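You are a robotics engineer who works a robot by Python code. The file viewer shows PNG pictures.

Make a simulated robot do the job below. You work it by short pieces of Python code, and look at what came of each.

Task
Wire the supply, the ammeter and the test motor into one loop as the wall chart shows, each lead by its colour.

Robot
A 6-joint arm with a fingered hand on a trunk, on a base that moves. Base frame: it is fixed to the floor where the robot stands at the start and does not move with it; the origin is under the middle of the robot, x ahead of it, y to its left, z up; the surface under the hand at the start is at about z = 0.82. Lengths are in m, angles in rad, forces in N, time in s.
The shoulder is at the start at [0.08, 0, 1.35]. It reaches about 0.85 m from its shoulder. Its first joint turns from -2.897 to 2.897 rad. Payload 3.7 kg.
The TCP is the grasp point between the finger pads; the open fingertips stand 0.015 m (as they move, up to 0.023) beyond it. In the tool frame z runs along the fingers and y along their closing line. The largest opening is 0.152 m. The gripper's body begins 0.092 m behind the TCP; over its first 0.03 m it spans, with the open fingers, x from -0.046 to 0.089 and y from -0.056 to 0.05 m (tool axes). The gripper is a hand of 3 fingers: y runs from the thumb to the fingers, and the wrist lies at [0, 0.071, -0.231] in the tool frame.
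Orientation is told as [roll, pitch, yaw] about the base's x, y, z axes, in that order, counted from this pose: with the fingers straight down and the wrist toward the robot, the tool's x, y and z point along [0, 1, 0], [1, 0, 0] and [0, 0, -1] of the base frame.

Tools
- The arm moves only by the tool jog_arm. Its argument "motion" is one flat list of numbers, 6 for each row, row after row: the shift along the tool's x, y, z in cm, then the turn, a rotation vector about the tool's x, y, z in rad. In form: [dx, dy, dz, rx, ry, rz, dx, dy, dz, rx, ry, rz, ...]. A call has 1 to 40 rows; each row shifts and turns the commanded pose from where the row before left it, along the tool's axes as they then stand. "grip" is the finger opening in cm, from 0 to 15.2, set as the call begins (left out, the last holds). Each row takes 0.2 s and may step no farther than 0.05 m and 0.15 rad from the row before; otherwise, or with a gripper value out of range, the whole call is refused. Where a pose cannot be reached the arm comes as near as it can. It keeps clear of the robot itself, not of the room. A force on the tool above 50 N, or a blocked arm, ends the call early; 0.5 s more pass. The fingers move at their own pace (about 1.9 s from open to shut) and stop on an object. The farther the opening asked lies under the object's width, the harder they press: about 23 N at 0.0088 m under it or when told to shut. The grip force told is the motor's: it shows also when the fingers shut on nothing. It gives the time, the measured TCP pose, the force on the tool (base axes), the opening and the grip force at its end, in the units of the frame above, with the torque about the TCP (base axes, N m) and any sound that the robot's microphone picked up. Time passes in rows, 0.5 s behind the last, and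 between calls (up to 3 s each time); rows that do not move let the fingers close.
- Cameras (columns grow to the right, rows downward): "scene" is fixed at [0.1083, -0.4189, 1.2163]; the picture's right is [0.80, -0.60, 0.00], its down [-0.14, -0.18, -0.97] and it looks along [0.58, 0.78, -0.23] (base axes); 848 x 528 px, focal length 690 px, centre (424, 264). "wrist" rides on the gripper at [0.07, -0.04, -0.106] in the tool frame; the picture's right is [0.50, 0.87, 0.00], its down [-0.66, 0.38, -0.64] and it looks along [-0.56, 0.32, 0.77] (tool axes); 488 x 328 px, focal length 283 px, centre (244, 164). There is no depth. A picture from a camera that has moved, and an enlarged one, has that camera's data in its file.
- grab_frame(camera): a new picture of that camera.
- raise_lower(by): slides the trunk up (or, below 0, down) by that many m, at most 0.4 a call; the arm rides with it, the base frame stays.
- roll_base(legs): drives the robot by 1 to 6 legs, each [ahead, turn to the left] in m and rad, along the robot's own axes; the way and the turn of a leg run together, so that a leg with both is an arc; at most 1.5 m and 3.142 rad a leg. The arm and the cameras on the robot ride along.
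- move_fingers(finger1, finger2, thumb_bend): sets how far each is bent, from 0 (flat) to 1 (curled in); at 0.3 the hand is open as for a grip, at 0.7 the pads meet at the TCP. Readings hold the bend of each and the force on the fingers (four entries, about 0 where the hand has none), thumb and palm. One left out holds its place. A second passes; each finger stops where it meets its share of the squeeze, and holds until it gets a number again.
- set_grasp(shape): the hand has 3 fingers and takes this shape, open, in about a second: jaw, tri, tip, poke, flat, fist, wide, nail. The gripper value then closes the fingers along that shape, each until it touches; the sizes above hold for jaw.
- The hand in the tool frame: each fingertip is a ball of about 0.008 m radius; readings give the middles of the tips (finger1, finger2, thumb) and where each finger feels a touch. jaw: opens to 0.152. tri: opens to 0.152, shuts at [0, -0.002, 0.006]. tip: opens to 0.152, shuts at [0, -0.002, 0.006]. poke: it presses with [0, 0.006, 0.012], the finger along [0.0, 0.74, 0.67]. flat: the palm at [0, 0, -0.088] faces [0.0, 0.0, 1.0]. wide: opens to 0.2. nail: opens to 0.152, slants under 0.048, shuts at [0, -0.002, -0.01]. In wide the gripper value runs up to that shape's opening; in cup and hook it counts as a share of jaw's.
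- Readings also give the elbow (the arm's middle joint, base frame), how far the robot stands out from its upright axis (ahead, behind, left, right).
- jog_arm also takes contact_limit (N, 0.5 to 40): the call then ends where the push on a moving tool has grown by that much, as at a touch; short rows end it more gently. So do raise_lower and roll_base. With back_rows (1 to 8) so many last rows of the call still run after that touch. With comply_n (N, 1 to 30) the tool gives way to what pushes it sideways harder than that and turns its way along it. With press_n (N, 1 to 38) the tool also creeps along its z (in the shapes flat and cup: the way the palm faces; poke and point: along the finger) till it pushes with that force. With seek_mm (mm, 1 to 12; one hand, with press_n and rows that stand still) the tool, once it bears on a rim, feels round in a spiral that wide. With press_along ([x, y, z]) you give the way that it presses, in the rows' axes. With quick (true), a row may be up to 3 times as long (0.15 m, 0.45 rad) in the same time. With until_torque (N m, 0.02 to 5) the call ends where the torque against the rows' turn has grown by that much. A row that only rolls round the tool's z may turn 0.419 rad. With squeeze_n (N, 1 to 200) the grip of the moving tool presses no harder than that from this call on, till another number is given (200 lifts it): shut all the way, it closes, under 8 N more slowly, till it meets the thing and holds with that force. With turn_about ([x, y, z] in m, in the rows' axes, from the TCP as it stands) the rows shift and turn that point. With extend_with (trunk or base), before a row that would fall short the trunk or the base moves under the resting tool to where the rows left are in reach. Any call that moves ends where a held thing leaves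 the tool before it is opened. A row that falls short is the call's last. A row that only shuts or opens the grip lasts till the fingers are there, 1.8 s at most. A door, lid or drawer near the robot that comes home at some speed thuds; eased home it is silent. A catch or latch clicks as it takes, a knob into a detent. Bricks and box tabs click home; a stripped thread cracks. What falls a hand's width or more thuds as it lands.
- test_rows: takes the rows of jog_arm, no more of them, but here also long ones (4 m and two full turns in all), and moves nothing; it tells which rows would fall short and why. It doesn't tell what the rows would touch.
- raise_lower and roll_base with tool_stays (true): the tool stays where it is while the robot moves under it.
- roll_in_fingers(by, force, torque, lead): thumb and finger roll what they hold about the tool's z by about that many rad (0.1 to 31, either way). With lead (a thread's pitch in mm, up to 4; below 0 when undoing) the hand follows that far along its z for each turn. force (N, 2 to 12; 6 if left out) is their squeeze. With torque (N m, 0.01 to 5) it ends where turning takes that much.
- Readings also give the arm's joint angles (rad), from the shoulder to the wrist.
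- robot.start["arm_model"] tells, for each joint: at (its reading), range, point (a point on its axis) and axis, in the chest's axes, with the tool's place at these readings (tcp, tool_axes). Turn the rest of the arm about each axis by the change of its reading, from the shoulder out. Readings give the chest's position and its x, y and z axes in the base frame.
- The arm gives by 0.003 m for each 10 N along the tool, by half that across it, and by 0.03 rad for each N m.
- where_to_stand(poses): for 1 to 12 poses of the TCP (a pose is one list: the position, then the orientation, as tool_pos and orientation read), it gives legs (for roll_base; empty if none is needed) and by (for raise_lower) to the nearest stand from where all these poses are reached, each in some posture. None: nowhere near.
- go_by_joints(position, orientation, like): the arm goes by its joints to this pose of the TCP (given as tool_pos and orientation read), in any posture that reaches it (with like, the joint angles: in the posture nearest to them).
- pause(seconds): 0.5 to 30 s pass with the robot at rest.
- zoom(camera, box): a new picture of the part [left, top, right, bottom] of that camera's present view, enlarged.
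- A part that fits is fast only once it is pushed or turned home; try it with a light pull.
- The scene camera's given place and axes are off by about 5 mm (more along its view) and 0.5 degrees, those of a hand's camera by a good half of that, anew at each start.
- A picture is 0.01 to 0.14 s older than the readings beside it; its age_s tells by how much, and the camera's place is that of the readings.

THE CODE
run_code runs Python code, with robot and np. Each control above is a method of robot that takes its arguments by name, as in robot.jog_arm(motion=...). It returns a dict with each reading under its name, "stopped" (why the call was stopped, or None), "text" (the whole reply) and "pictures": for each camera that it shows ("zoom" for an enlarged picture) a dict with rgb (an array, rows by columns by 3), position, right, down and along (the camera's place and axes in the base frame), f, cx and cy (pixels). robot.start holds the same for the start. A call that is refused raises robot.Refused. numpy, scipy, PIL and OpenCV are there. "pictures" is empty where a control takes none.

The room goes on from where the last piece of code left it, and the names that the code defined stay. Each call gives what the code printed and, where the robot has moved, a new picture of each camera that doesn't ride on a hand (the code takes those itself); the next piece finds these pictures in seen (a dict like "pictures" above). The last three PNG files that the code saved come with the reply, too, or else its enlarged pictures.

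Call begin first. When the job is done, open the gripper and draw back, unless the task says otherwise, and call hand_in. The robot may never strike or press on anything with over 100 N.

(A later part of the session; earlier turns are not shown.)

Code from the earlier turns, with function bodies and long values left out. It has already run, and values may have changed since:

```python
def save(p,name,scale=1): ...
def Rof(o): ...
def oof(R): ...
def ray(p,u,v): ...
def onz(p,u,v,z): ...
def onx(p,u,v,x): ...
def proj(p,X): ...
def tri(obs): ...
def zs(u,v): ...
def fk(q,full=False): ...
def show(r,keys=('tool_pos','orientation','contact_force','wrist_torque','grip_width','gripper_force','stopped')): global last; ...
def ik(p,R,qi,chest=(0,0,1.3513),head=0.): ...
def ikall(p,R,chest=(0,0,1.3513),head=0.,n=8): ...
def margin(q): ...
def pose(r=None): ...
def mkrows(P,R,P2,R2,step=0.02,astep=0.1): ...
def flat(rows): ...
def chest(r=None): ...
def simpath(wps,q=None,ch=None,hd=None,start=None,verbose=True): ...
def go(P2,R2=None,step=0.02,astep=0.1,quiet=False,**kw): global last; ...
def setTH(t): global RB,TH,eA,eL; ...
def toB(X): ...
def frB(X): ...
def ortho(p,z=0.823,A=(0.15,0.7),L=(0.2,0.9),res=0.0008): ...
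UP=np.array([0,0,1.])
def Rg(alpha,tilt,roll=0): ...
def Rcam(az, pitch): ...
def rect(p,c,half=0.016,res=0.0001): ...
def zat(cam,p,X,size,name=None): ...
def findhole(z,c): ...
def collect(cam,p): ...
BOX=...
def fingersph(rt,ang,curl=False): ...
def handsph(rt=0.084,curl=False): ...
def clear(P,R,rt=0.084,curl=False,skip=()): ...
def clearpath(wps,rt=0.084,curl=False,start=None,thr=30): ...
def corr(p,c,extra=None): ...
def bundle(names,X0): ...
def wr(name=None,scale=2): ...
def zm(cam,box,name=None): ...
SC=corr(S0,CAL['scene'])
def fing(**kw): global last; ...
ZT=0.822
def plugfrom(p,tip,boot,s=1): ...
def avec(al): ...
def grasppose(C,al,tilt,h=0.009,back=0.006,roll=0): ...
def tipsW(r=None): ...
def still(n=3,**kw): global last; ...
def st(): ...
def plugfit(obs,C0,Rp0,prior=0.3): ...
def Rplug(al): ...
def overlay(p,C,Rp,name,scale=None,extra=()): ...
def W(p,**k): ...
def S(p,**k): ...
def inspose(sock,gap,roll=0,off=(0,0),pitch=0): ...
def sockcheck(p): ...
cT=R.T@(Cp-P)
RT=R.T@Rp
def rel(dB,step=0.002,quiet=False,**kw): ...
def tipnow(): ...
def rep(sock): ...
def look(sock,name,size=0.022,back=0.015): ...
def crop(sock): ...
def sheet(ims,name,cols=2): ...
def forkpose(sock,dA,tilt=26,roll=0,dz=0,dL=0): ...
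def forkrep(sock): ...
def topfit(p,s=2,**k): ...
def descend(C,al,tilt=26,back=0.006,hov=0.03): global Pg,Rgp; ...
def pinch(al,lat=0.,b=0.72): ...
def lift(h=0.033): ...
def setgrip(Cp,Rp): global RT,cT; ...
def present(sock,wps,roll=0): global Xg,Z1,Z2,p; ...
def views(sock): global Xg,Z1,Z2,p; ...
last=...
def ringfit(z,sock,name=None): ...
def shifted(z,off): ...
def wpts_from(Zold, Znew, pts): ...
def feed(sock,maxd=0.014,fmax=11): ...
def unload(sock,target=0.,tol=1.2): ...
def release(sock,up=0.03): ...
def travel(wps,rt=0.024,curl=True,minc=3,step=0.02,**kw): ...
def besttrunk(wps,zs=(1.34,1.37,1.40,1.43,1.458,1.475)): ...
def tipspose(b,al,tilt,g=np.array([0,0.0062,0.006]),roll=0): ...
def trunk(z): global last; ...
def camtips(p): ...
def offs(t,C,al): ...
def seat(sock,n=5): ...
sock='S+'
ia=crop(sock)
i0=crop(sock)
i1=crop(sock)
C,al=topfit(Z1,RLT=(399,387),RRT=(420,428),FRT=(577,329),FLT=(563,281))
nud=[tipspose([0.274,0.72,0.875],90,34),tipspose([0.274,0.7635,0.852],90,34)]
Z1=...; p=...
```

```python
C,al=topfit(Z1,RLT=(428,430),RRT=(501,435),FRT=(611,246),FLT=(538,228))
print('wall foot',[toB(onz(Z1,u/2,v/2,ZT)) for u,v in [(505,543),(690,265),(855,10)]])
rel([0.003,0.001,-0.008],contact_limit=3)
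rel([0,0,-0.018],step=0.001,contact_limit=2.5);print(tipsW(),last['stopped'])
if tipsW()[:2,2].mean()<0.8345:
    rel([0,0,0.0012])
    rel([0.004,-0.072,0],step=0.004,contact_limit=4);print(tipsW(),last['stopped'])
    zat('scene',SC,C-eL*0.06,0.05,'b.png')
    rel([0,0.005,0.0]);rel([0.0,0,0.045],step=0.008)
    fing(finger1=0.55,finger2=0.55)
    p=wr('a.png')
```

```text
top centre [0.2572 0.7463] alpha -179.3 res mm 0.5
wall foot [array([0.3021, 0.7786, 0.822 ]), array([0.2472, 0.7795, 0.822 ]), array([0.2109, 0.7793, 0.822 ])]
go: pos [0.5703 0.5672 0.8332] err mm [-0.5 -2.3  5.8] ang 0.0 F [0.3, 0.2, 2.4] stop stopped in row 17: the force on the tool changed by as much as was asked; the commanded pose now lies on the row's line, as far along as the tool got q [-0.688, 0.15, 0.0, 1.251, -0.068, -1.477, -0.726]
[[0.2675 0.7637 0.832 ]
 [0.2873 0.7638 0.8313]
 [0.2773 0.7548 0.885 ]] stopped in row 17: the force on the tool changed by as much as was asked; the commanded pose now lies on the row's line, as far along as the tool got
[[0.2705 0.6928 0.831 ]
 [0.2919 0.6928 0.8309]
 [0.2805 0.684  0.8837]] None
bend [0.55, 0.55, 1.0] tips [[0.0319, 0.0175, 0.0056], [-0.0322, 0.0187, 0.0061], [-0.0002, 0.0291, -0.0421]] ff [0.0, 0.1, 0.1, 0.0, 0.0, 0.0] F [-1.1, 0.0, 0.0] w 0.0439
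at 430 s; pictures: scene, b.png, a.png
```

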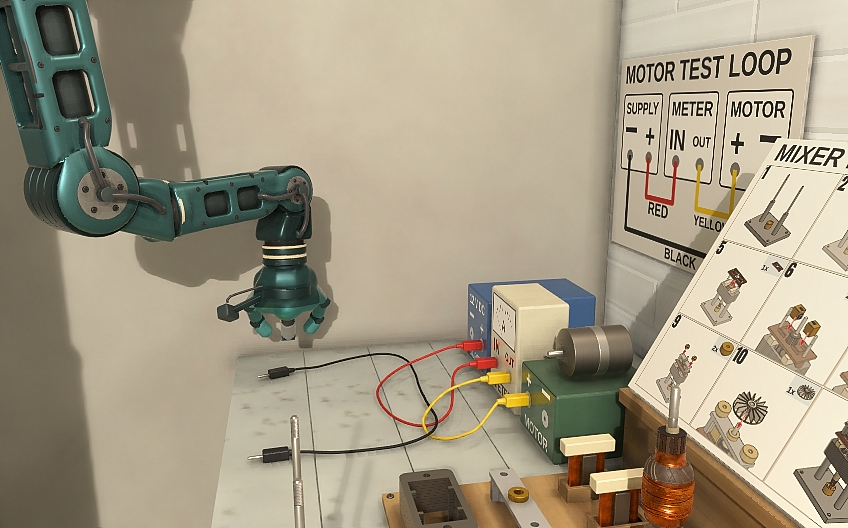

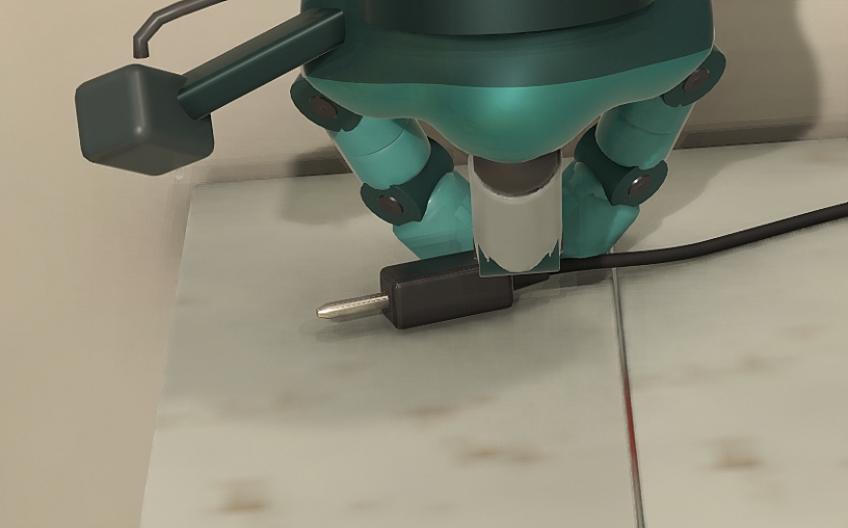

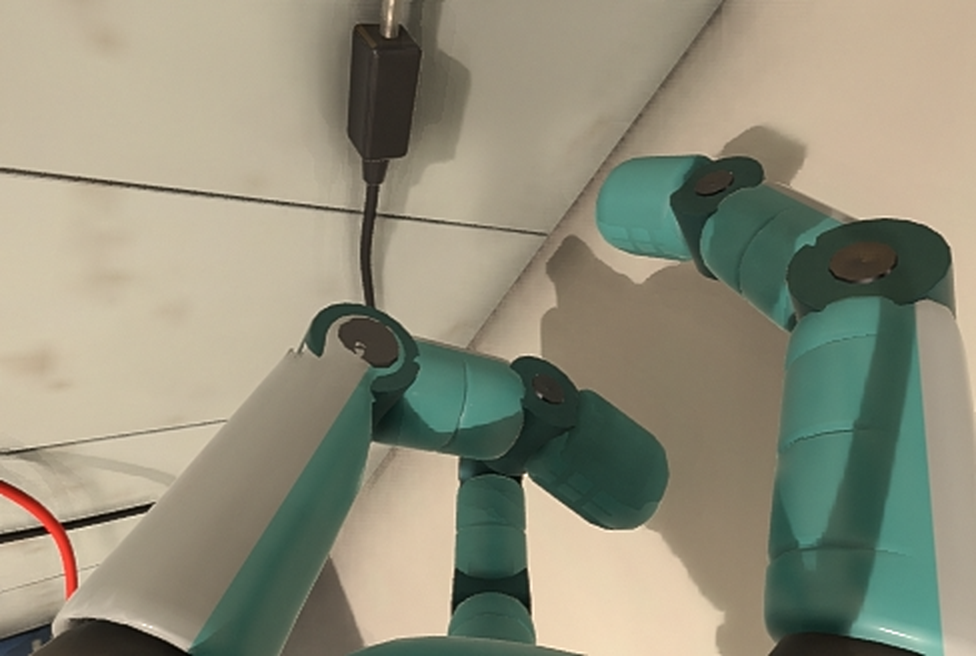

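```python
BOX['wall'][2]=0.778
C,al=topfit(p,RLT=(363,159),RRT=(405,155),FRT=(420,47),FLT=(372,38));al%=360
Pg,Rgp=grasppose(C,al,25)
wps=[(frB([0.275,0.67,0.88]),Rg(145,28)),(Pg+UP*0.035,Rgp),(Pg,Rgp),(Pg+UP*0.035,Rgp)]
pre=[(frB([0.29,0.665,0.872]),Rg(140,25)),(frB([0.33,0.67,0.875]),Rg(85,25)),(frB([0.39,0.675,0.875]),Rg(35,25,4)),inspose('S-',0.07,6,off=(-0.005,0.002))]
simpath(wps+pre);clearpath(wps+pre,0.024,True)
print(clear(*inspose('S-',-0.02,6),0.014,True))
for z in (1.39,1.40,1.42,1.44):
    ch,hd=chest();ch[2]=z
    print(z,[ (round(ik(*inspose('S-',g,6),[-0.4,0.6,0,0.9,0.1,-1.7,0.5],ch,hd)[1],3),np.round(ik(*inspose('S-',g,6),[-0.4,0.6,0,0.9,0.1,-1.7,0.5],ch,hd)[0][[3,5]],2)) for g in (0.07,0.012,-0.028)])
```

```text
top centre [0.2619 0.6737] alpha -161.2 res mm 1.0
  q [-0.53  0.11  0.    1.51 -0.2  -1.56 -1.86] err 0.0 margin 0.34 jump 0.15
  q [-0.63  0.2   0.    1.36 -0.12 -1.32 -2.67] err 0.0 margin 0.33 jump 0.15
  q [-0.63  0.22  0.    1.18 -0.12 -1.17 -2.65] err 0.0 margin 0.33 jump 0.17
  q [-0.63  0.2   0.    1.36 -0.12 -1.32 -2.67] err 0.0 margin 0.33 jump 0.17
  q [-0.52  0.12  0.    1.48 -0.26 -1.54 -1.77] err 0.0 margin 0.33 jump 0.17
  q [-0.49  0.13  0.    1.47 -0.2  -1.77 -0.87] err 0.0 margin 0.23 jump 0.17
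  q [-0.43  0.26  0.    1.29  0.06 -1.82 -0.04] err 0.0 margin 0.18 jump 0.17
  q [-0.41  0.44  0.    1.01  0.19 -1.66  0.53] err 0.0 margin 0.18 jump 0.17
  clear {'wall': (12, 'cam'), 'table': (5, 'f1_6')}
{'wall': (7, 'cam'), 'supply': (6, 'f2_2'), 'meter': (52, 'f2_2'), 'mbox': (183, 'f2_2'), 'motor': (204, 'p2'), 'board': (328, 'f2_2'), 'stator': (361, 'palm'), 'bracket': (351, 'f2_2'), 'coils': (342, 'f2_2'), 'armat': (431, 'p2'), 'rods': (456, 'palm'), 'easel': (297, 'wrist'), 'table': (42, 'f2_6')}
1.39 [(np.float64(0.0), array([ 1.36, -1.97])), (np.float64(0.0), array([ 1.05, -1.86])), (np.float64(0.0), array([ 0.72, -1.71]))]
1.4 [(np.float64(0.0), array([ 1.32, -1.94])), (np.float64(0.0), array([ 1.  , -1.82])), (np.float64(0.0), array([ 0.65, -1.65]))]
1.42 [(np.float64(0.0), array([ 1.25, -1.86])), (np.float64(0.0), array([ 0.9 , -1.73])), (np.float64(0.0), array([ 0.43, -1.5 ]))]
1.44 [(np.float64(0.0), array([ 1.16, -1.78])), (np.float64(0.0), array([ 0.78, -1.63])), (np.float64(0.028), array([ 0.26, -1.36]))]
at 430 s; pictures: none, as the robot has not moved
```

```python
if travel(wps[:2],0.037):
    p=wr();Z1=zat('wrist',p,C,0.035,'a.png');Z2=zat('scene',SC,C,0.04,'b.png')
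```

```text
q [-0.53  0.11  0.    1.51 -0.2  -1.56 -1.86] err 0.0 margin 0.34 jump 0.15
  q [-0.63  0.2   0.    1.36 -0.12 -1.32 -2.67] err 0.0 margin 0.33 jump 0.15
  clear {}
go: pos [0.5313 0.4919 0.8802] err mm [-0.9  0.7  0.2] ang 0.008 F [0.0, 0.5, 0.4] stop None q [-0.527, 0.105, 0.0, 1.515, -0.199, -1.555, -1.85]
go: pos [0.5389 0.499  0.868 ] err mm [ 1.2  0.6 -0. ] ang 0.002 F [-0.8, 0.1, 0.3] stop None q [-0.634, 0.204, 0.0, 1.344, -0.117, -1.318, -2.67]
at 435 s; pictures: scene, a.png, b.png
```

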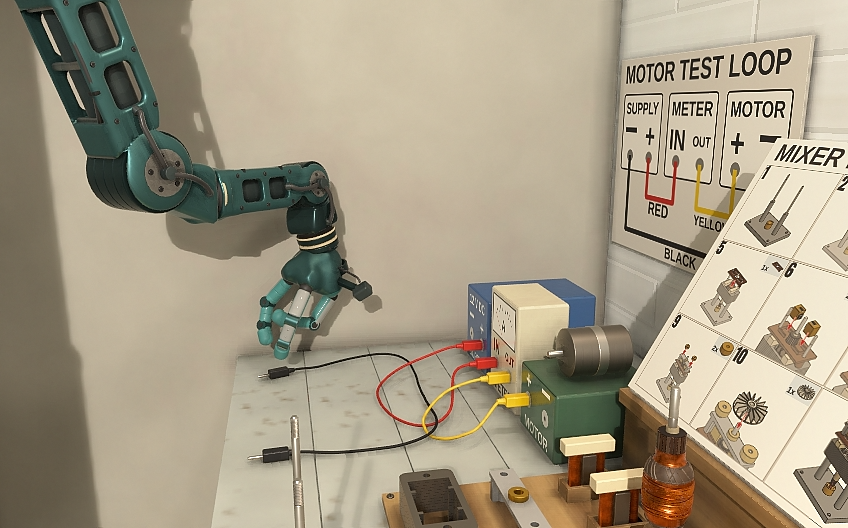

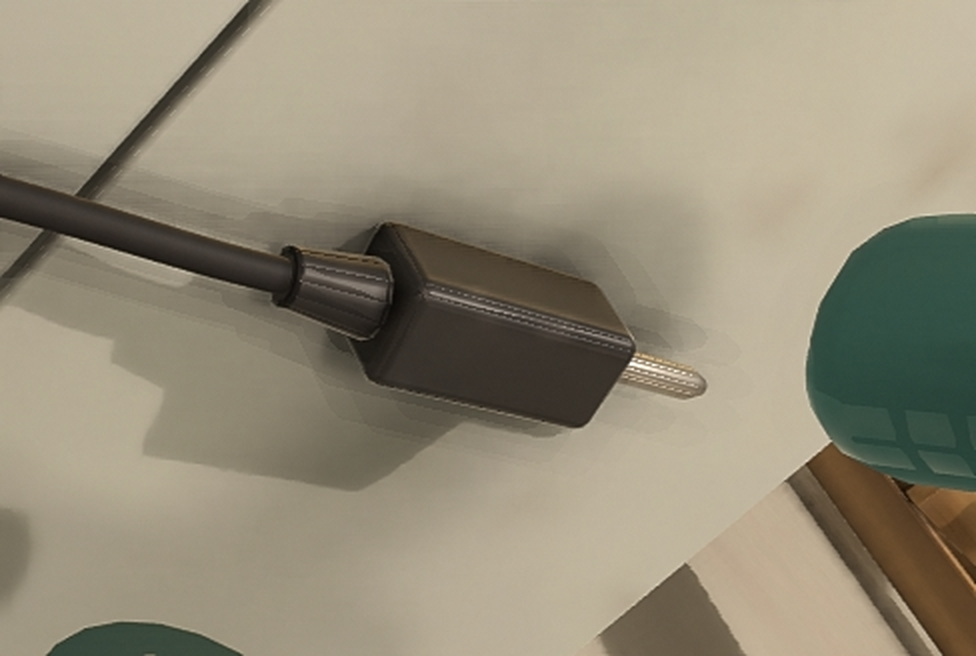

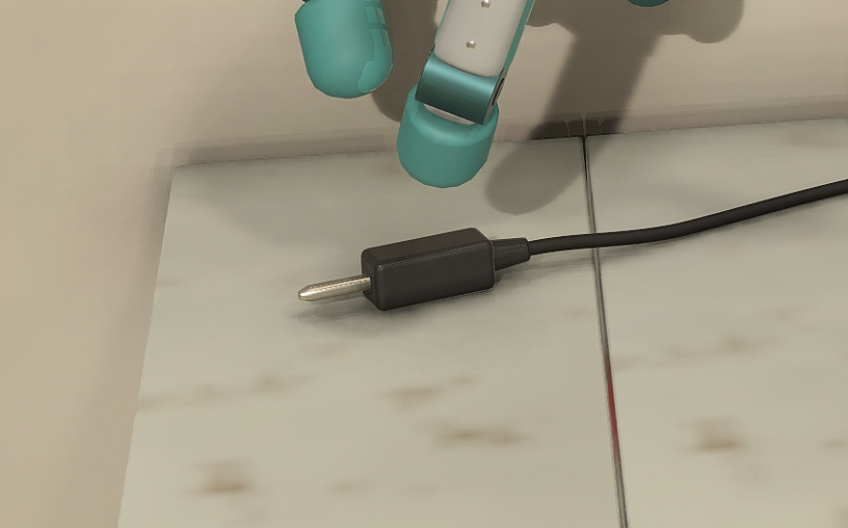

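```python
C1,al1=plugfrom(Z1,(706,386),(283,276),2)
C,al=topfit(Z1,RLT=(421,290),RRT=(373,381),FRT=(582,429),FLT=(636,347))
al=((al+al1)/2)%360
if descend(C,al,25):
    p=wr();offs(camtips(p),C,al);Z1=zat('wrist',p,C,0.03,'a.png');zat('scene',SC,C,0.03,'b.png')
```

```text
tip [0.2308 0.6629 0.828 ] boot [0.2854 0.6821 0.828 ] len 0.0579 centre [0.2619 0.6738 0.828 ] alpha -160.7
top centre [0.2616 0.6739] alpha -160.5 res mm 0.6
  q [-0.64  0.2   0.    1.33 -0.12 -1.3  -2.68] err 0.0 margin 0.33 jump 0.02
  q [-0.64  0.21  0.    1.25 -0.12 -1.22 -2.67] err 0.0 margin 0.33 jump 0.09
  q [-0.64  0.22  0.    1.18 -0.12 -1.17 -2.66] err 0.0 margin 0.33 jump 0.09
  clear {'table': (5, 'f1_6')}
bend [0.62, 0.62, 1.0] tips [[0.0205, 0.0117, 0.0073], [-0.021, 0.0118, 0.0057], [0.0001, 0.0302, -0.04]] ff [0.0, 0.1, 0.1, 0.1, 0.0, 0.0] F [-0.2, -0.2, -0.1] w 0.0392
go: pos [0.5366 0.4978 0.8637] err mm [-0.9 -1.1  0.7] ang 0.003 F [-0.7, 0.9, 0.7] stop None q [-0.635, 0.197, 0.0, 1.335, -0.119, -1.299, -2.679]
go: pos [0.5371 0.4986 0.8446] err mm [-0.4 -0.3 -0.4] ang 0.002 F [0.1, -0.1, 0.2] stop None q [-0.637, 0.215, 0.0, 1.239, -0.122, -1.218, -2.665]
go: pos [0.5383 0.499  0.8317] err mm [0.8 0.1 3.7] ang 0.008 F [-0.2, -0.6, 0.2] stop stopped in row 16: the force on the tool changed by as much as was asked; the commanded pose now lies on the row's line, as far along as the tool got q [-0.634, 0.222, 0.0, 1.178, -0.12, -1.159, -2.663]
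tips [[0.2715 0.6565 0.8303]
 [0.2581 0.6943 0.832 ]] along mm -3.5 lateral mm -0.3
along [-1.7 -1.5] lateral [ 22.  -18.1] z [0.8313 0.833 ]
at 442 s; pictures: scene, a.png, b.png
```

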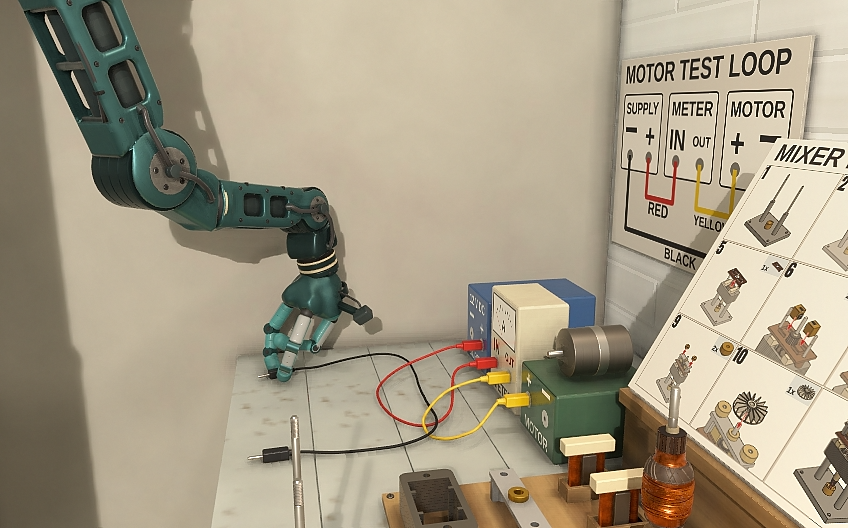

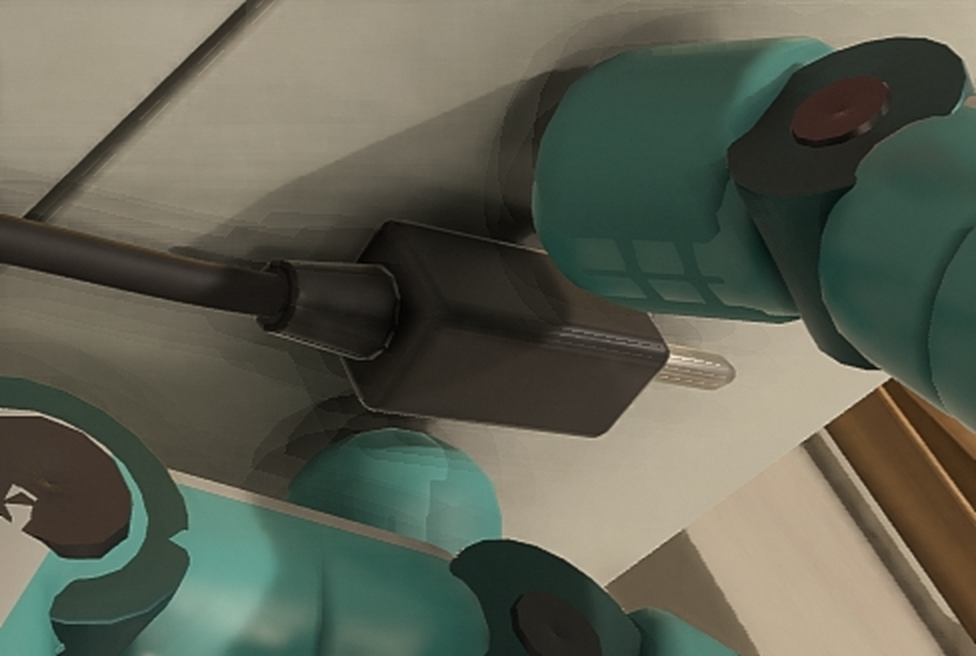

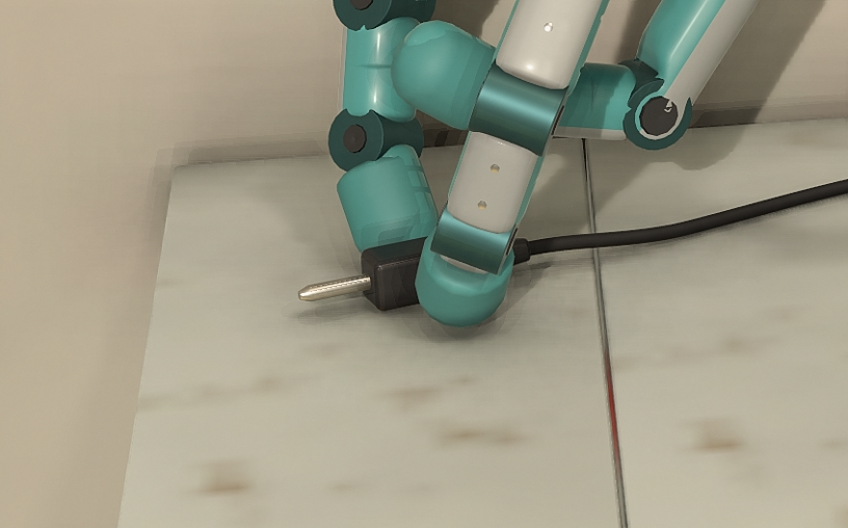

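```python
a=toB(avec(al));s=toB(np.cross(UP,avec(al)));rel(-a*0.0012-s*0.0005+np.array([0,0,0.0018]))
fing(finger1=0.655,finger2=0.655);fing(finger1=0.73,finger2=0.73)
lift(0.04)
P,R=pose();Xg=P+R@cT
p=wr();Z1=zat('wrist',p,Xg,0.03,'a.png')
pre=[(frB([0.28,0.665,0.885]),Rg(140,25)),(frB([0.32,0.675,0.885]),Rg(85,25))]
if min(last['finger forces'][:2])>5 and travel(pre,0.014,step=0.01,astep=0.07,contact_limit=6):
    st();zm('scene',[220,280,520,470],'b.png')
```

```text
bend [0.65, 0.65, 1.0] tips [[0.016, 0.0083, 0.0061], [-0.0167, 0.009, 0.006], [0.0001, 0.0302, -0.04]] ff [0.0, 0.0, 0.0, 0.0, 0.0, 0.0] F [0.7, 0.2, 0.7] w 0.0382
bend [0.66, 0.67, 1.0] tips [[0.0135, 0.0084, 0.0066], [-0.0118, 0.0075, 0.0058], [0.0001, 0.0302, -0.04]] ff [10.5, 7.8, 0.0, 0.1, 0.1, 0.0] F [0.0, 0.0, 3.0] w 0.0384
go: pos [0.5396 0.4994 0.8419] err mm [ 1.4  0.  -0.2] ang 0.002 F [0.2, -0.4, 0.0] stop None q [-0.635, 0.216, 0.0, 1.223, -0.119, -1.199, -2.665]
tips [[0.0135, 0.0084, 0.0066], [-0.0118, 0.0075, 0.0058]] ff [8.0, 8.1, 0.1] F [0.2, -0.4, 0.0] touch [[0.0068, 0.0065, 0.007], [-0.0064, 0.0084, 0.0064], None]
go: pos [0.5386 0.5001 0.8726] err mm [ 0.4  0.7 -1.5] ang 0.002 F [0.1, -0.1, -0.2] stop None q [-0.637, 0.194, 0.0, 1.379, -0.113, -1.33, -2.681]
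tips [[0.0135, 0.0084, 0.0066], [-0.0118, 0.0075, 0.0058]] ff [8.0, 7.9, 0.1] F [0.1, -0.1, -0.2] touch [[0.0076, 0.0074, 0.0071], [-0.0053, 0.0061, 0.0069], None]
  q [-0.54  0.09  0.    1.56 -0.26 -1.6  -1.77] err 0.0 margin 0.4 jump 0.14
  q [-0.52  0.11  0.    1.53 -0.2  -1.82 -0.85] err 0.0 margin 0.18 jump 0.14
  clear {}
go: pos [0.5332 0.4828 0.8848] err mm [-1.4 -1.7 -0.2] ang 0.01 F [0.4, -0.4, -0.3] stop None q [-0.543, 0.087, 0.0, 1.567, -0.264, -1.606, -1.773]
go: pos [0.575  0.477  0.8849] err mm [-0.1  0.3 -0.1] ang 0.004 F [-1.1, 0.4, 0.1] stop None q [-0.515, 0.115, 0.0, 1.532, -0.195, -1.826, -0.848]
tips [[0.0135, 0.0084, 0.0066], [-0.0118, 0.0075, 0.0058]] ff [8.0, 8.0, 0.1] F [-1.1, 0.4, 0.1] touch [[0.0061, 0.0069, 0.0067], [-0.0049, 0.0073, 0.0068], None]
at 454 s; pictures: scene, a.png, b.png
```

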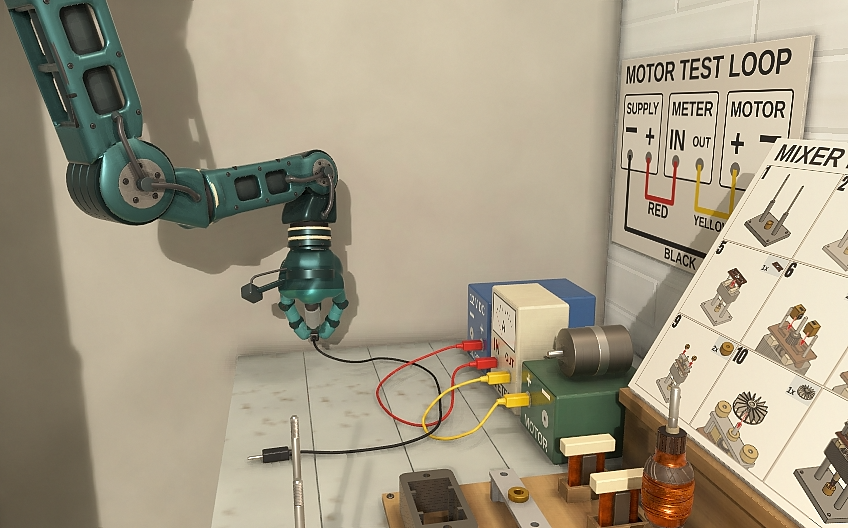

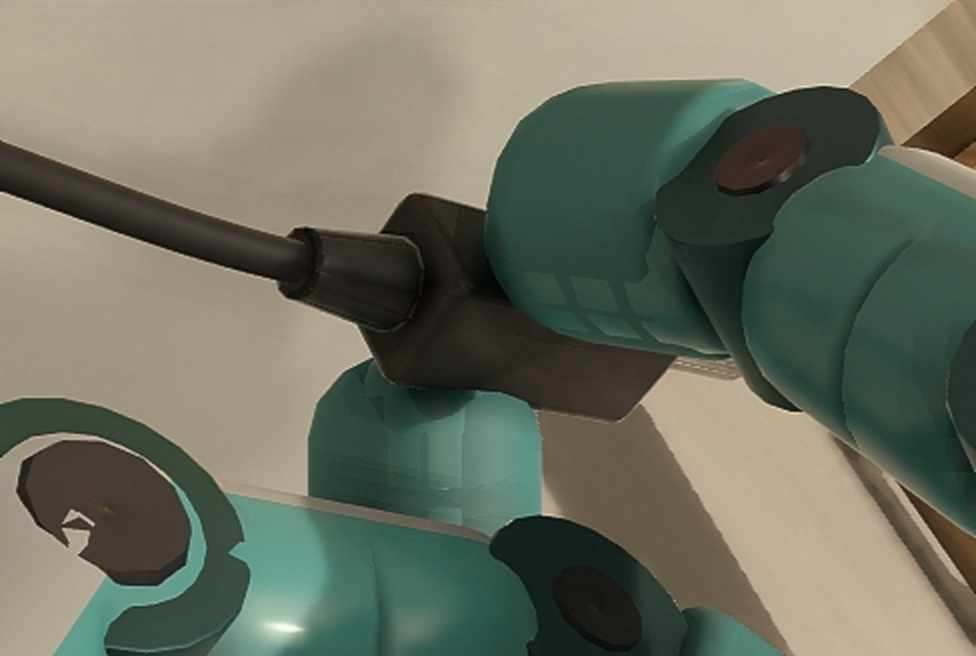

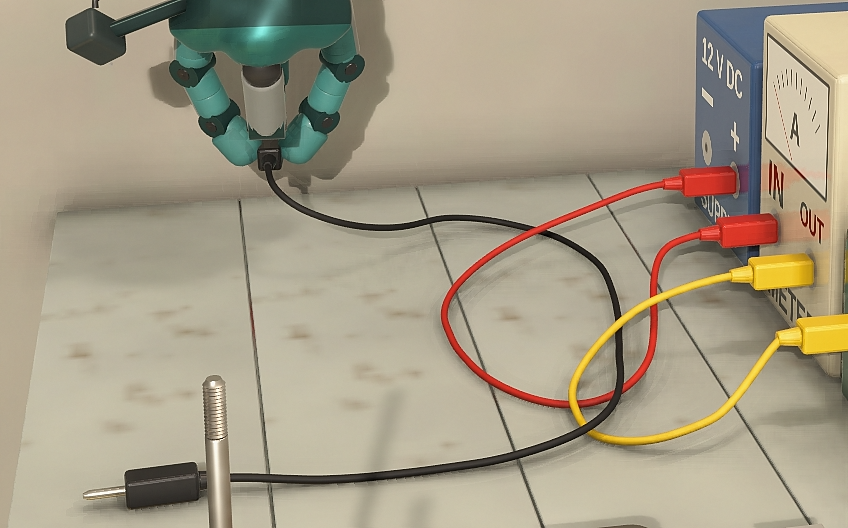

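```python
sock='S-';ROLL=10
pre=[(frB([0.335,0.68,0.88]),Rg(35,29,6)),(frB([0.39,0.675,0.88]),Rg(8,27,10)),inspose(sock,0.07,ROLL,off=(-0.003,0.002))]
if travel(pre,0.014,step=0.01,astep=0.07,contact_limit=6):
    st();zm('scene',[220,280,520,470],'c.png')
    trunk(1.405);st()
    present(sock,[],ROLL)
```

```text
q [-0.51  0.07  0.    1.55  0.11 -1.81  0.05] err 0.0 margin 0.16 jump 0.15
  q [-0.42  0.19  0.    1.4   0.25 -1.72  0.43] err 0.0 margin 0.16 jump 0.15
  q [-0.38  0.41  0.    1.06  0.24 -1.64  0.49] err 0.0 margin 0.16 jump 0.19
  clear {'wall': (17, 'cam')}
go: pos [0.5906 0.4757 0.8812] err mm [-0.2  0.8  1.2] ang 0.005 F [-0.5, -0.2, -0.3] stop None q [-0.504, 0.079, 0.0, 1.545, 0.117, -1.813, 0.051]
go: pos [0.6393 0.4479 0.8796] err mm [ 0.7  0.8 -0.4] ang 0.005 F [-0.3, -0.3, -0.4] stop None q [-0.419, 0.188, 0.0, 1.393, 0.257, -1.712, 0.433]
go: pos [0.6936 0.4249 0.8755] err mm [ 0.4 -1.   0.6] ang 0.008 F [0.8, 0.8, -0.5] stop None q [-0.379, 0.405, 0.0, 1.058, 0.236, -1.639, 0.489]
tips [[0.0135, 0.0084, 0.0066], [-0.0105, 0.0058, 0.0058]] ff [8.0, 8.0, 0.1] F [0.8, 0.8, -0.5] touch [[0.0078, 0.0067, 0.0072], [-0.0043, 0.0066, 0.0068], None]
trunk [0.1532, 0.394, 1.4051] [0.6939, 0.4249, 0.8755] None
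tips [[0.0135, 0.0084, 0.0066], [-0.0105, 0.0058, 0.0058]] ff [8.0, 8.1, 0.0] F [0.2, 0.2, -0.3] touch [[0.0073, 0.0072, 0.0065], [-0.0047, 0.0076, 0.0072], None]
  q [-0.32  0.57  0.    1.03  0.24 -1.79  0.47] err 0.0 margin 0.15 jump 0.18
  q [-0.29  0.7   0.    0.8   0.23 -1.69  0.42] err 0.0 margin 0.15 jump 0.23
  clear {'wall': (14, 'cam'), 'supply': (8, 'f2_2')}
go: pos [0.7461 0.4036 0.8727] err mm [-1.  -0.5 -0.2] ang 0.009 F [-0.1, 0.6, 0.1] stop None q [-0.321, 0.571, 0.0, 1.031, 0.239, -1.791, 0.476]
tips [[0.0135, 0.0084, 0.0066], [-0.0105, 0.0058, 0.0058]] ff [8.1, 7.9, 0.0] F [-0.1, 0.6, 0.1] touch [[0.0087, 0.0071, 0.0067], [-0.0047, 0.0071, 0.0071], None]
pred W {'boot': (189, 273), 'RLT': (354, 295), 'RRT': (280, 389), 'FRT': (528, 424), 'RLB': (306, 196)}
pred S {'boot': (271, 274), 'tip': (493, 262), 'RLT': (308, 242), 'RRB': (315, 303), 'FRB': (427, 296)} sock [539.4279 255.6178]
at 468 s; pictures: scene, c.png, a.png, b.png
```

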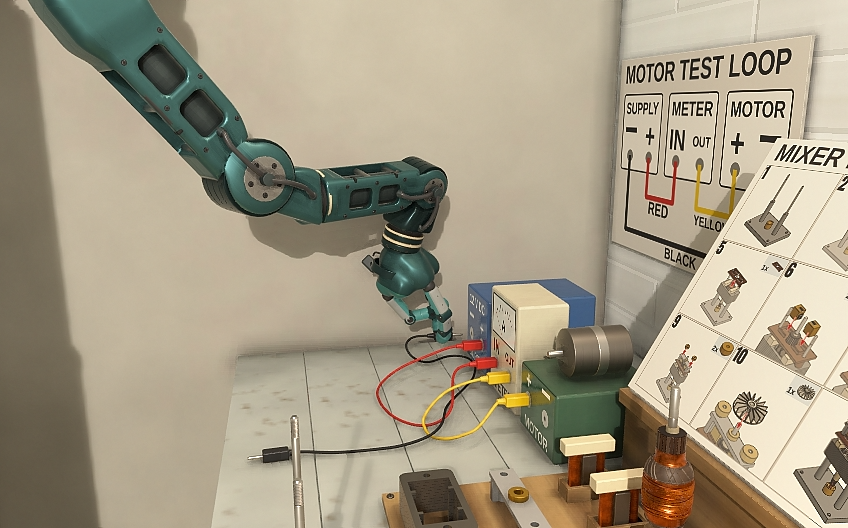

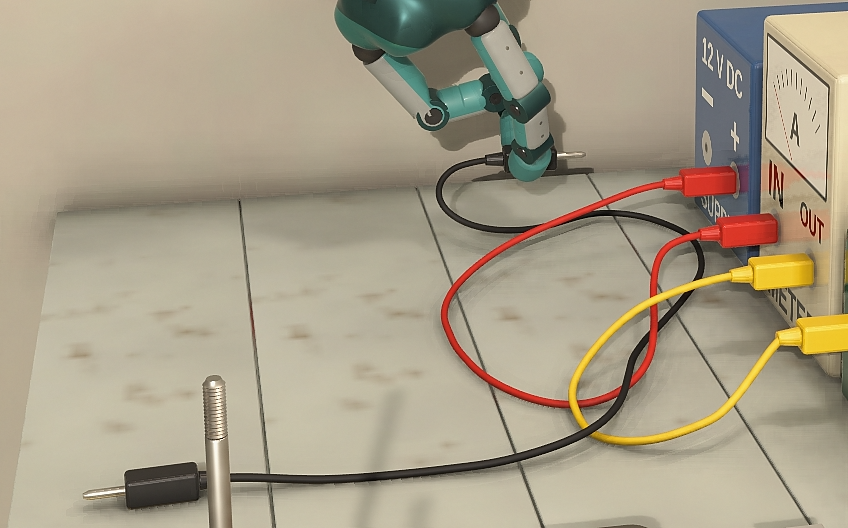

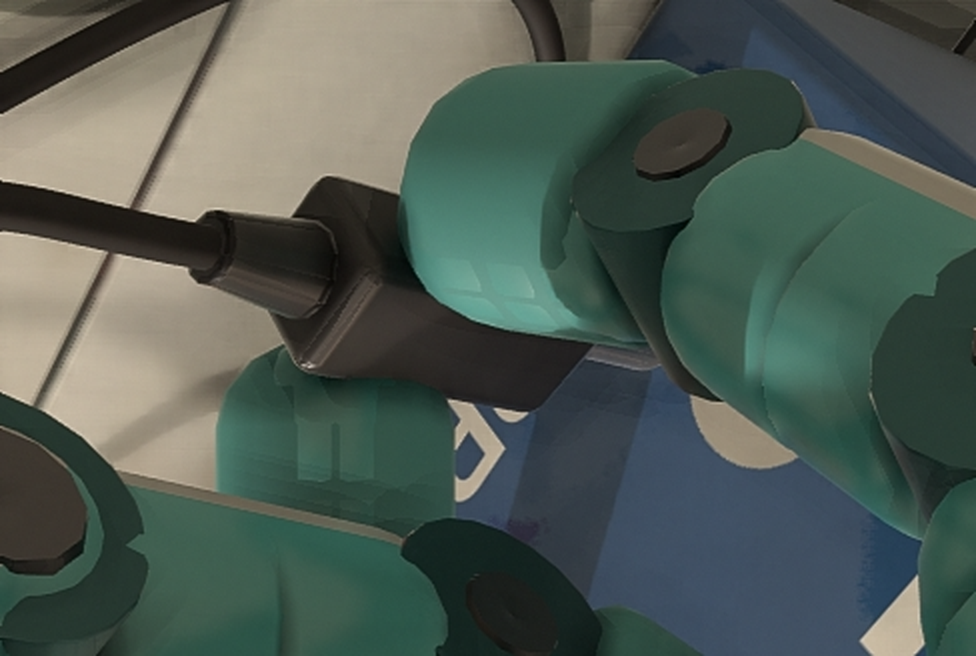

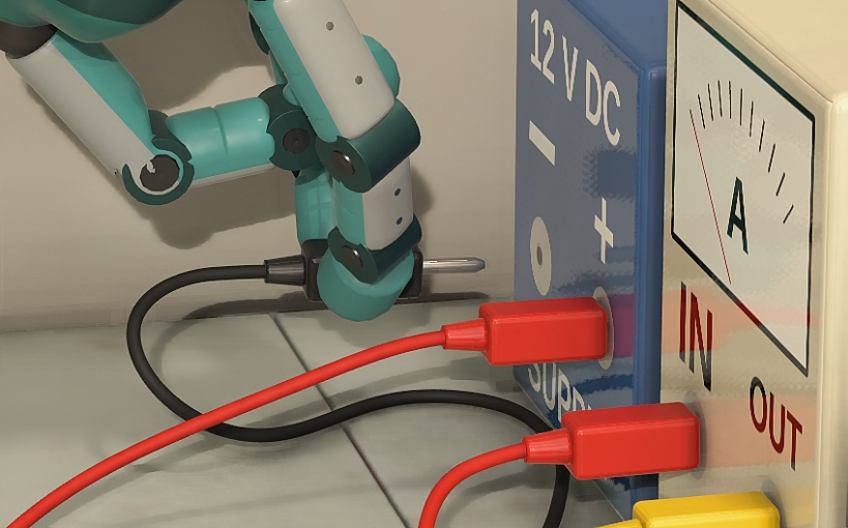

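```python
off=ringfit(Z1,sock);Z1c=shifted(Z1,off)
WP=W(Z1c,boot=(208,247),RLT=(372,274),RRT=(301,372),FRT=(532,413),RLB=(328,175));Zold=Z1c
Cp,Rp=plugfit(WP+S(Z2,boot=(265,272),tip=(485,264),RLT=(301,241),RRB=(308,300),FRB=(420,295)),Xg,pose()[1]@RT)
setgrip(Cp,Rp);rep(sock)
go(*inspose(sock,0.004,ROLL),step=0.003,astep=0.03,contact_limit=4);still(2);rep(sock)
views(sock);off=ringfit(Z1,sock,'c.png')
```

```text
ring seen - map mm [0.  0.3 0.7]
res mm {'bootw': [-0.5, -0.0], 'RLTw': [-0.2, -0.2], 'RRTw': [-0.8, -0.3], 'FRTw': [0.2, -0.3], 'RLBw': [-0.8, -0.3], 'boots': [0.1, -0.6], 'tips': [0.8, -0.2], 'RLTs': [0.6, -0.7], 'RRBs': [0.1, -0.3], 'FRBs': [0.2, 0.2]}
centre [0.5192 0.6825 0.8669] tip [0.5522 0.6812 0.8661] yaw -2.2 pitch -1.3 roll 9.4
cT [0.0007 0.0098 0.0109] axisT [-0.0485  0.905   0.4226]
tip-sock mm [-13.6  -0.2  -1.1] F_B [-0.3  0.5  0.1] ff [8.1, 7.9] tips [[0.0135, 0.0084, 0.0066], [-0.0105, 0.0058, 0.0058]] stop None []
go: pos [0.7546 0.3985 0.871 ] err mm [ 0.6  0.4 -1.7] ang 0.005 F [0.0, 0.2, -0.5] stop None q [-0.307, 0.579, 0.0, 1.007, 0.225, -1.761, 0.412]
tip-sock mm [-3.8  0.8 -1.4] F_B [-0.1 -0.3 -0.3] ff [8.1, 8.1] tips [[0.0135, 0.0084, 0.0066], [-0.0105, 0.0058, 0.0058]] stop None []
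pred W {'boot': (200, 259), 'RLT': (365, 283), 'RRT': (287, 379), 'FRT': (524, 423), 'RLB': (314, 186)}
pred S {'boot': (272, 273), 'tip': (493, 258), 'RLT': (308, 240), 'RRB': (316, 301), 'FRB': (428, 293)} sock [508.6513 252.4505]
ring seen - map mm [-0.  -1.3  0. ]
at 470 s; pictures: scene, a.png, b.png, c.png
```

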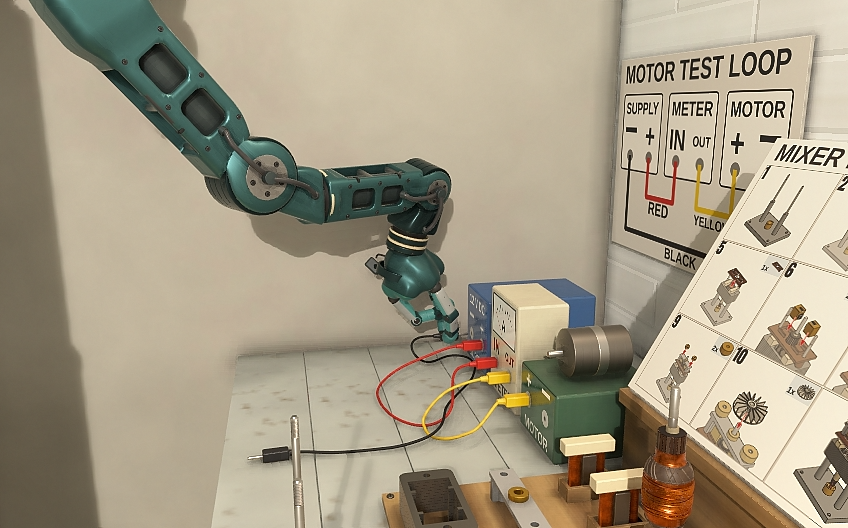

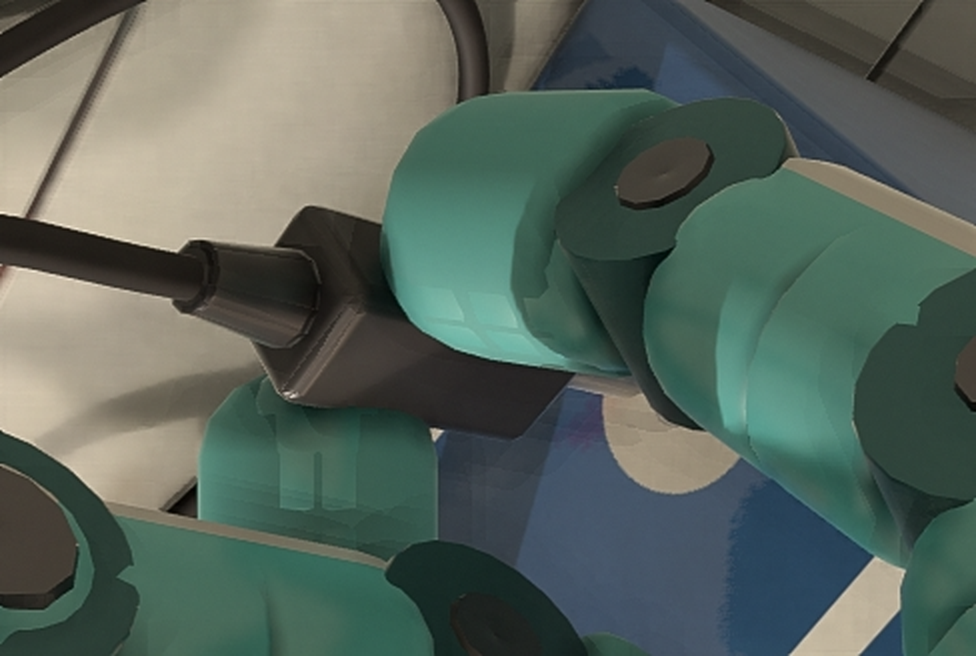

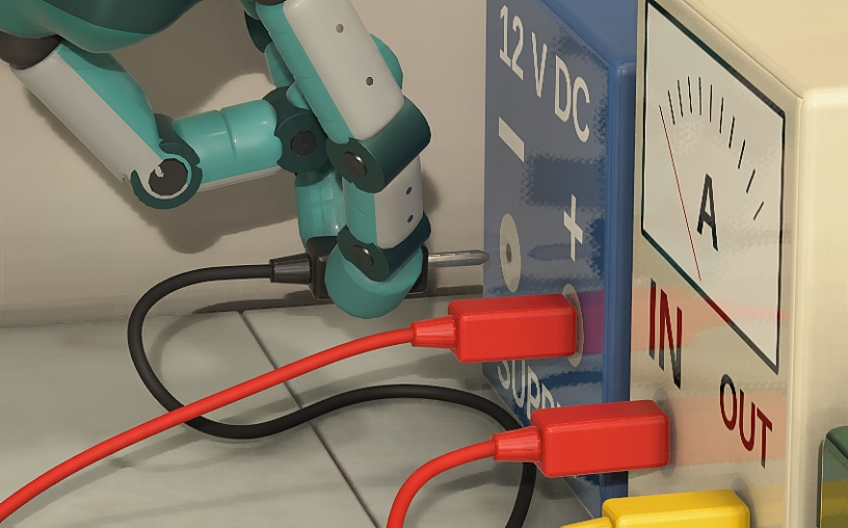

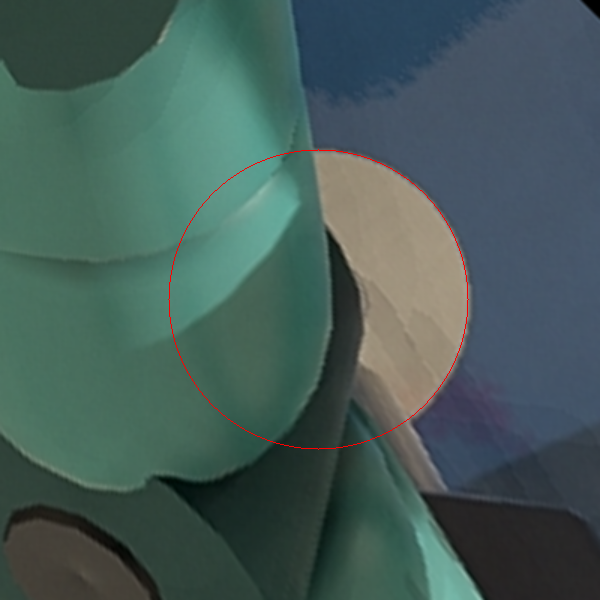

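```python
Z1c=shifted(Z1,off)
Cp,Rp=plugfit(wpts_from(Zold,Z1c,WP)+S(Z2,boot=(271,271),tip=(490,256),RLT=(306,239),RRB=(314,299),FRB=(426,290)),Xg,pose()[1]@RT)
setgrip(Cp,Rp);rep(sock)
ims=feed(sock,maxd=0.020)
```

```text
res mm {'bootw': [-0.0, 0.1], 'RLTw': [0.1, -0.1], 'RRTw': [-0.5, -0.3], 'FRTw': [0.1, -0.2], 'RLBw': [-0.5, 0.0], 'boots': [-0.1, -0.1], 'tips': [0.5, -0.1], 'RLTs': [0.1, -0.4], 'RRBs': [0.1, -0.2], 'FRBs': [0.1, 0.2]}
centre [0.5285 0.6819 0.8664] tip [0.5615 0.6819 0.8666] yaw -0.1 pitch 0.3 roll 10.0
cT [0.0006 0.0097 0.01  ] axisT [-0.0528  0.9053  0.4215]
tip-sock mm [-4.3  0.5 -0.7] F_B [-0.1 -0.3 -0.3] ff [8.1, 8.1] tips [[0.0135, 0.0084, 0.0066], [-0.0105, 0.0058, 0.0058]] stop None []
tip-sock mm [2.6 0.7 1.4] F_B [-0.4  0.1 -0.4] ff [8.1, 8.0] tips [[0.0135, 0.0084, 0.0066], [-0.0105, 0.0058, 0.0058]] stop None []
tip-sock mm [ 3.5 -0.1  2. ] F_B [-0.2  0.7 -0.1] ff [8.3, 8.1] tips [[0.0135, 0.0084, 0.0066], [-0.0105, 0.0058, 0.0058]] stop None []
tip-sock mm [7.6 0.8 2.1] F_B [-3.  -0.1 -0.1] ff [9.1, 8.6] tips [[0.0135, 0.0084, 0.0066], [-0.0105, 0.0058, 0.0058]] stop None []
tip-sock mm [8.6 0.  3.1] F_B [-3.2  0.9  0.6] ff [9.5, 8.9] tips [[0.0135, 0.0084, 0.0066], [-0.0105, 0.0058, 0.0058]] stop None []
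tip-sock mm [11.9 -0.5  1.6] F_B [-3.8  0.8  0.2] ff [9.8, 8.8] tips [[0.0135, 0.0084, 0.0066], [-0.0105, 0.0058, 0.0058]] stop None []
tip-sock mm [13.8 -1.   0.9] F_B [-6.7  1.1  0.4] ff [10.6, 9.6] tips [[0.0135, 0.0084, 0.0066], [-0.0105, 0.0058, 0.0058]] stop None []
tip-sock mm [15.3 -0.6  0.2] F_B [-9.7  1.   1.1] ff [11.7, 10.7] tips [[0.0135, 0.0084, 0.0066], [-0.0105, 0.0058, 0.0058]] stop None []
tip-sock mm [16.1 -0.8  0. ] F_B [-11.2   0.8   0.5] ff [12.7, 11.5] tips [[0.0135, 0.0084, 0.0066], [-0.0105, 0.0058, 0.0058]] stop None []
at 485 s; pictures: scene, a.png
```

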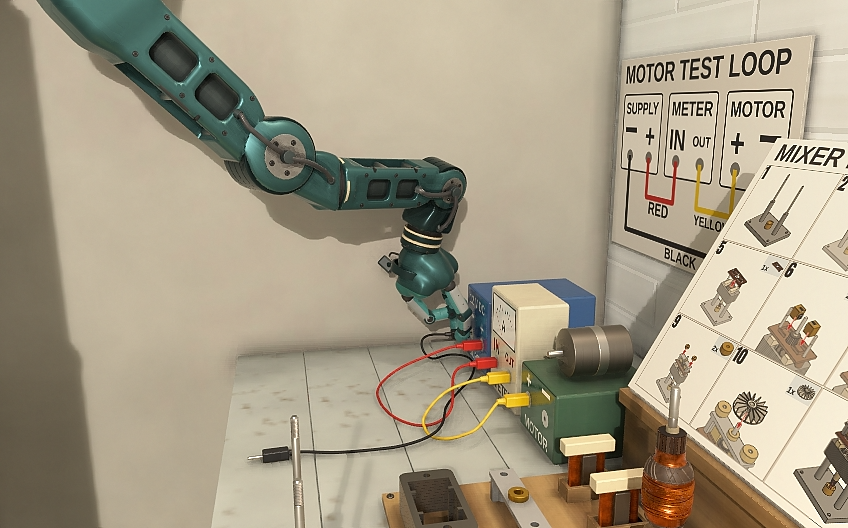

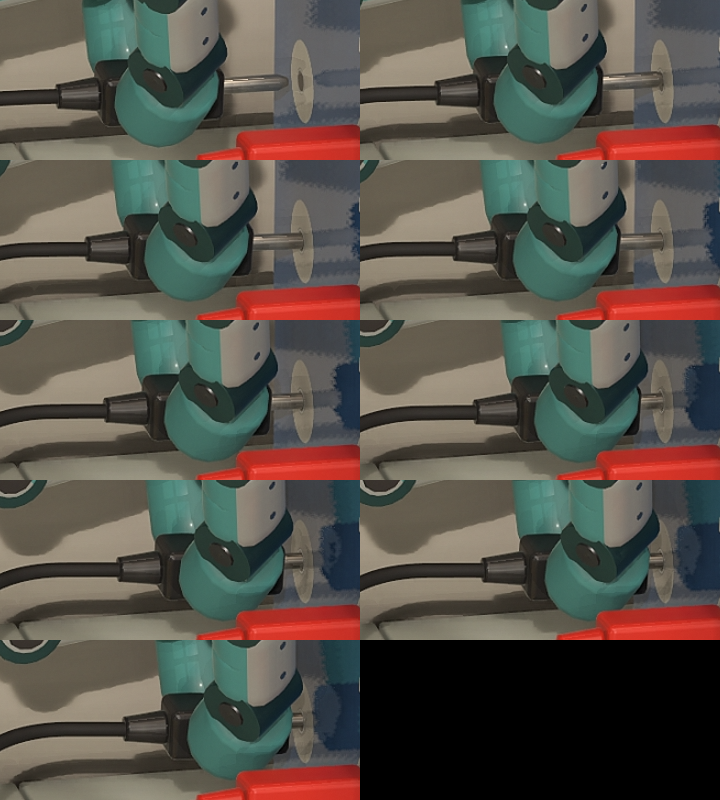

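```python
seat(sock,4)
```

```text
tip-sock mm [19.5 -1.5  0.7] F_B [-10.2   1.3   0.2] ff [12.8, 11.6] tips [[0.0135, 0.0084, 0.0066], [-0.0101, 0.0058, 0.0063]] stop None ['heard: snap']
tip-sock mm [20.4  0.5  0.2] F_B [-10.4   1.2  -0.1] ff [12.8, 11.6] tips [[0.0135, 0.0084, 0.0066], [-0.0101, 0.0058, 0.0063]] stop None []
tip-sock mm [21.5 -1.1  1. ] F_B [-12.9   1.5  -0.3] ff [13.7, 12.0] tips [[0.0137, 0.0085, 0.0072], [-0.0101, 0.0058, 0.0063]] stop None []
tip-sock mm [21.7 -0.3  1.4] F_B [-12.8   0.1   0.4] ff [13.2, 12.9] tips [[0.0133, 0.0076, 0.0067], [-0.0101, 0.0058, 0.0063]] stop None []
at 491 s; pictures: scene, a.png
```

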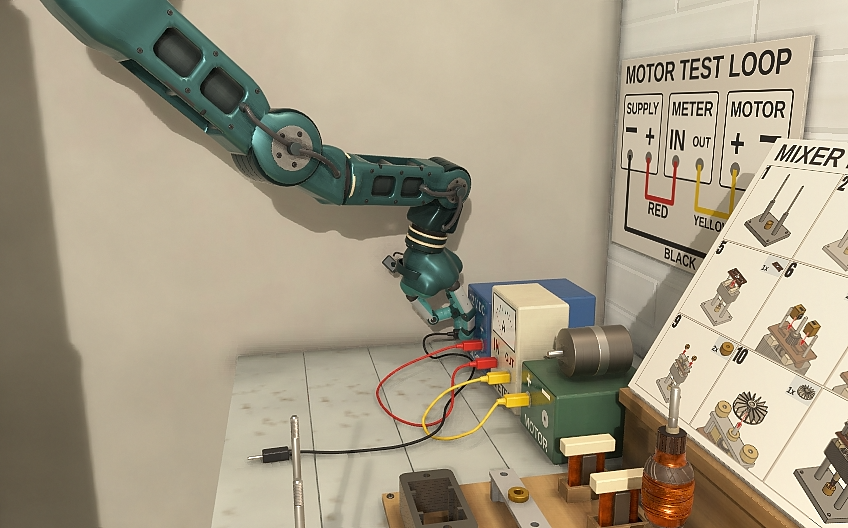

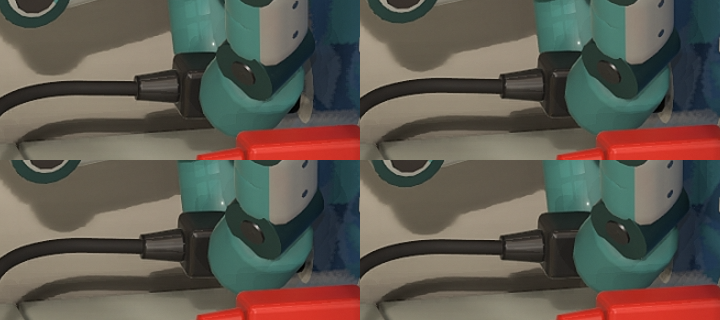

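```python
unload(sock);i0=crop(sock);unload(sock,3.0,0.8);i1=crop(sock);unload(sock)
fing(finger1=0.62,finger2=0.62)
rel([-0.014,0,0.0],step=0.004,contact_limit=4);rel([-0.012,-0.004,0.03],step=0.006,contact_limit=4)
sheet([i0,i1,crop(sock)],'c.png')
Z2=zat('scene',SC,frB([0.26,0.414,0.828]),0.035,'a.png')
ch,hd=chest();ch[2]=1.474
for a_ in (-185,-180,-175,-170):
    q,e=ik(*grasppose(frB([0.258,0.414,0.828]),a_,25),[0.2,0,0,1.5,0,-1.3,2.9],ch,hd);print(a_,np.round(q,2),round(e,3))
```

```text
tip-sock mm [20.6 -0.1  2.1] F_B [-0.9 -0.1 -3. ] ff [8.3, 8.8] tips [[0.0131, 0.0074, 0.0082], [-0.0111, 0.0057, 0.006]] stop None []
tip-sock mm [20.7 -0.7  1.9] F_B [ 2.9  0.7 -1.7] ff [7.2, 7.0] tips [[0.0131, 0.0074, 0.0082], [-0.0111, 0.0057, 0.006]] stop None []
tip-sock mm [22.   0.5  1.2] F_B [ 0.4 -0.6 -2.2] ff [7.3, 8.4] tips [[0.0131, 0.0074, 0.0082], [-0.0111, 0.0057, 0.006]] stop None []
bend [0.62, 0.62, 1.0] tips [[0.0199, 0.0121, 0.006], [-0.021, 0.0123, 0.0058], [-0.0001, 0.0289, -0.0406]] ff [0.0, 0.0, 0.0, 0.0, 0.1, 0.1] F [-0.2, 0.5, -0.3] w 0.0397
-185 [ 0.32 -0.11  0.    1.59  0.09 -1.21  3.  ] 0.081
-180 [ 0.26 -0.11  0.    1.59  0.06 -1.22  3.  ] 0.036
-175 [ 0.21 -0.11  0.    1.59  0.04 -1.22  2.99] 0.0
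-170 [ 0.19 -0.11  0.    1.59  0.06 -1.22  2.91] 0.0
at 507 s; pictures: scene, c.png, a.png
```

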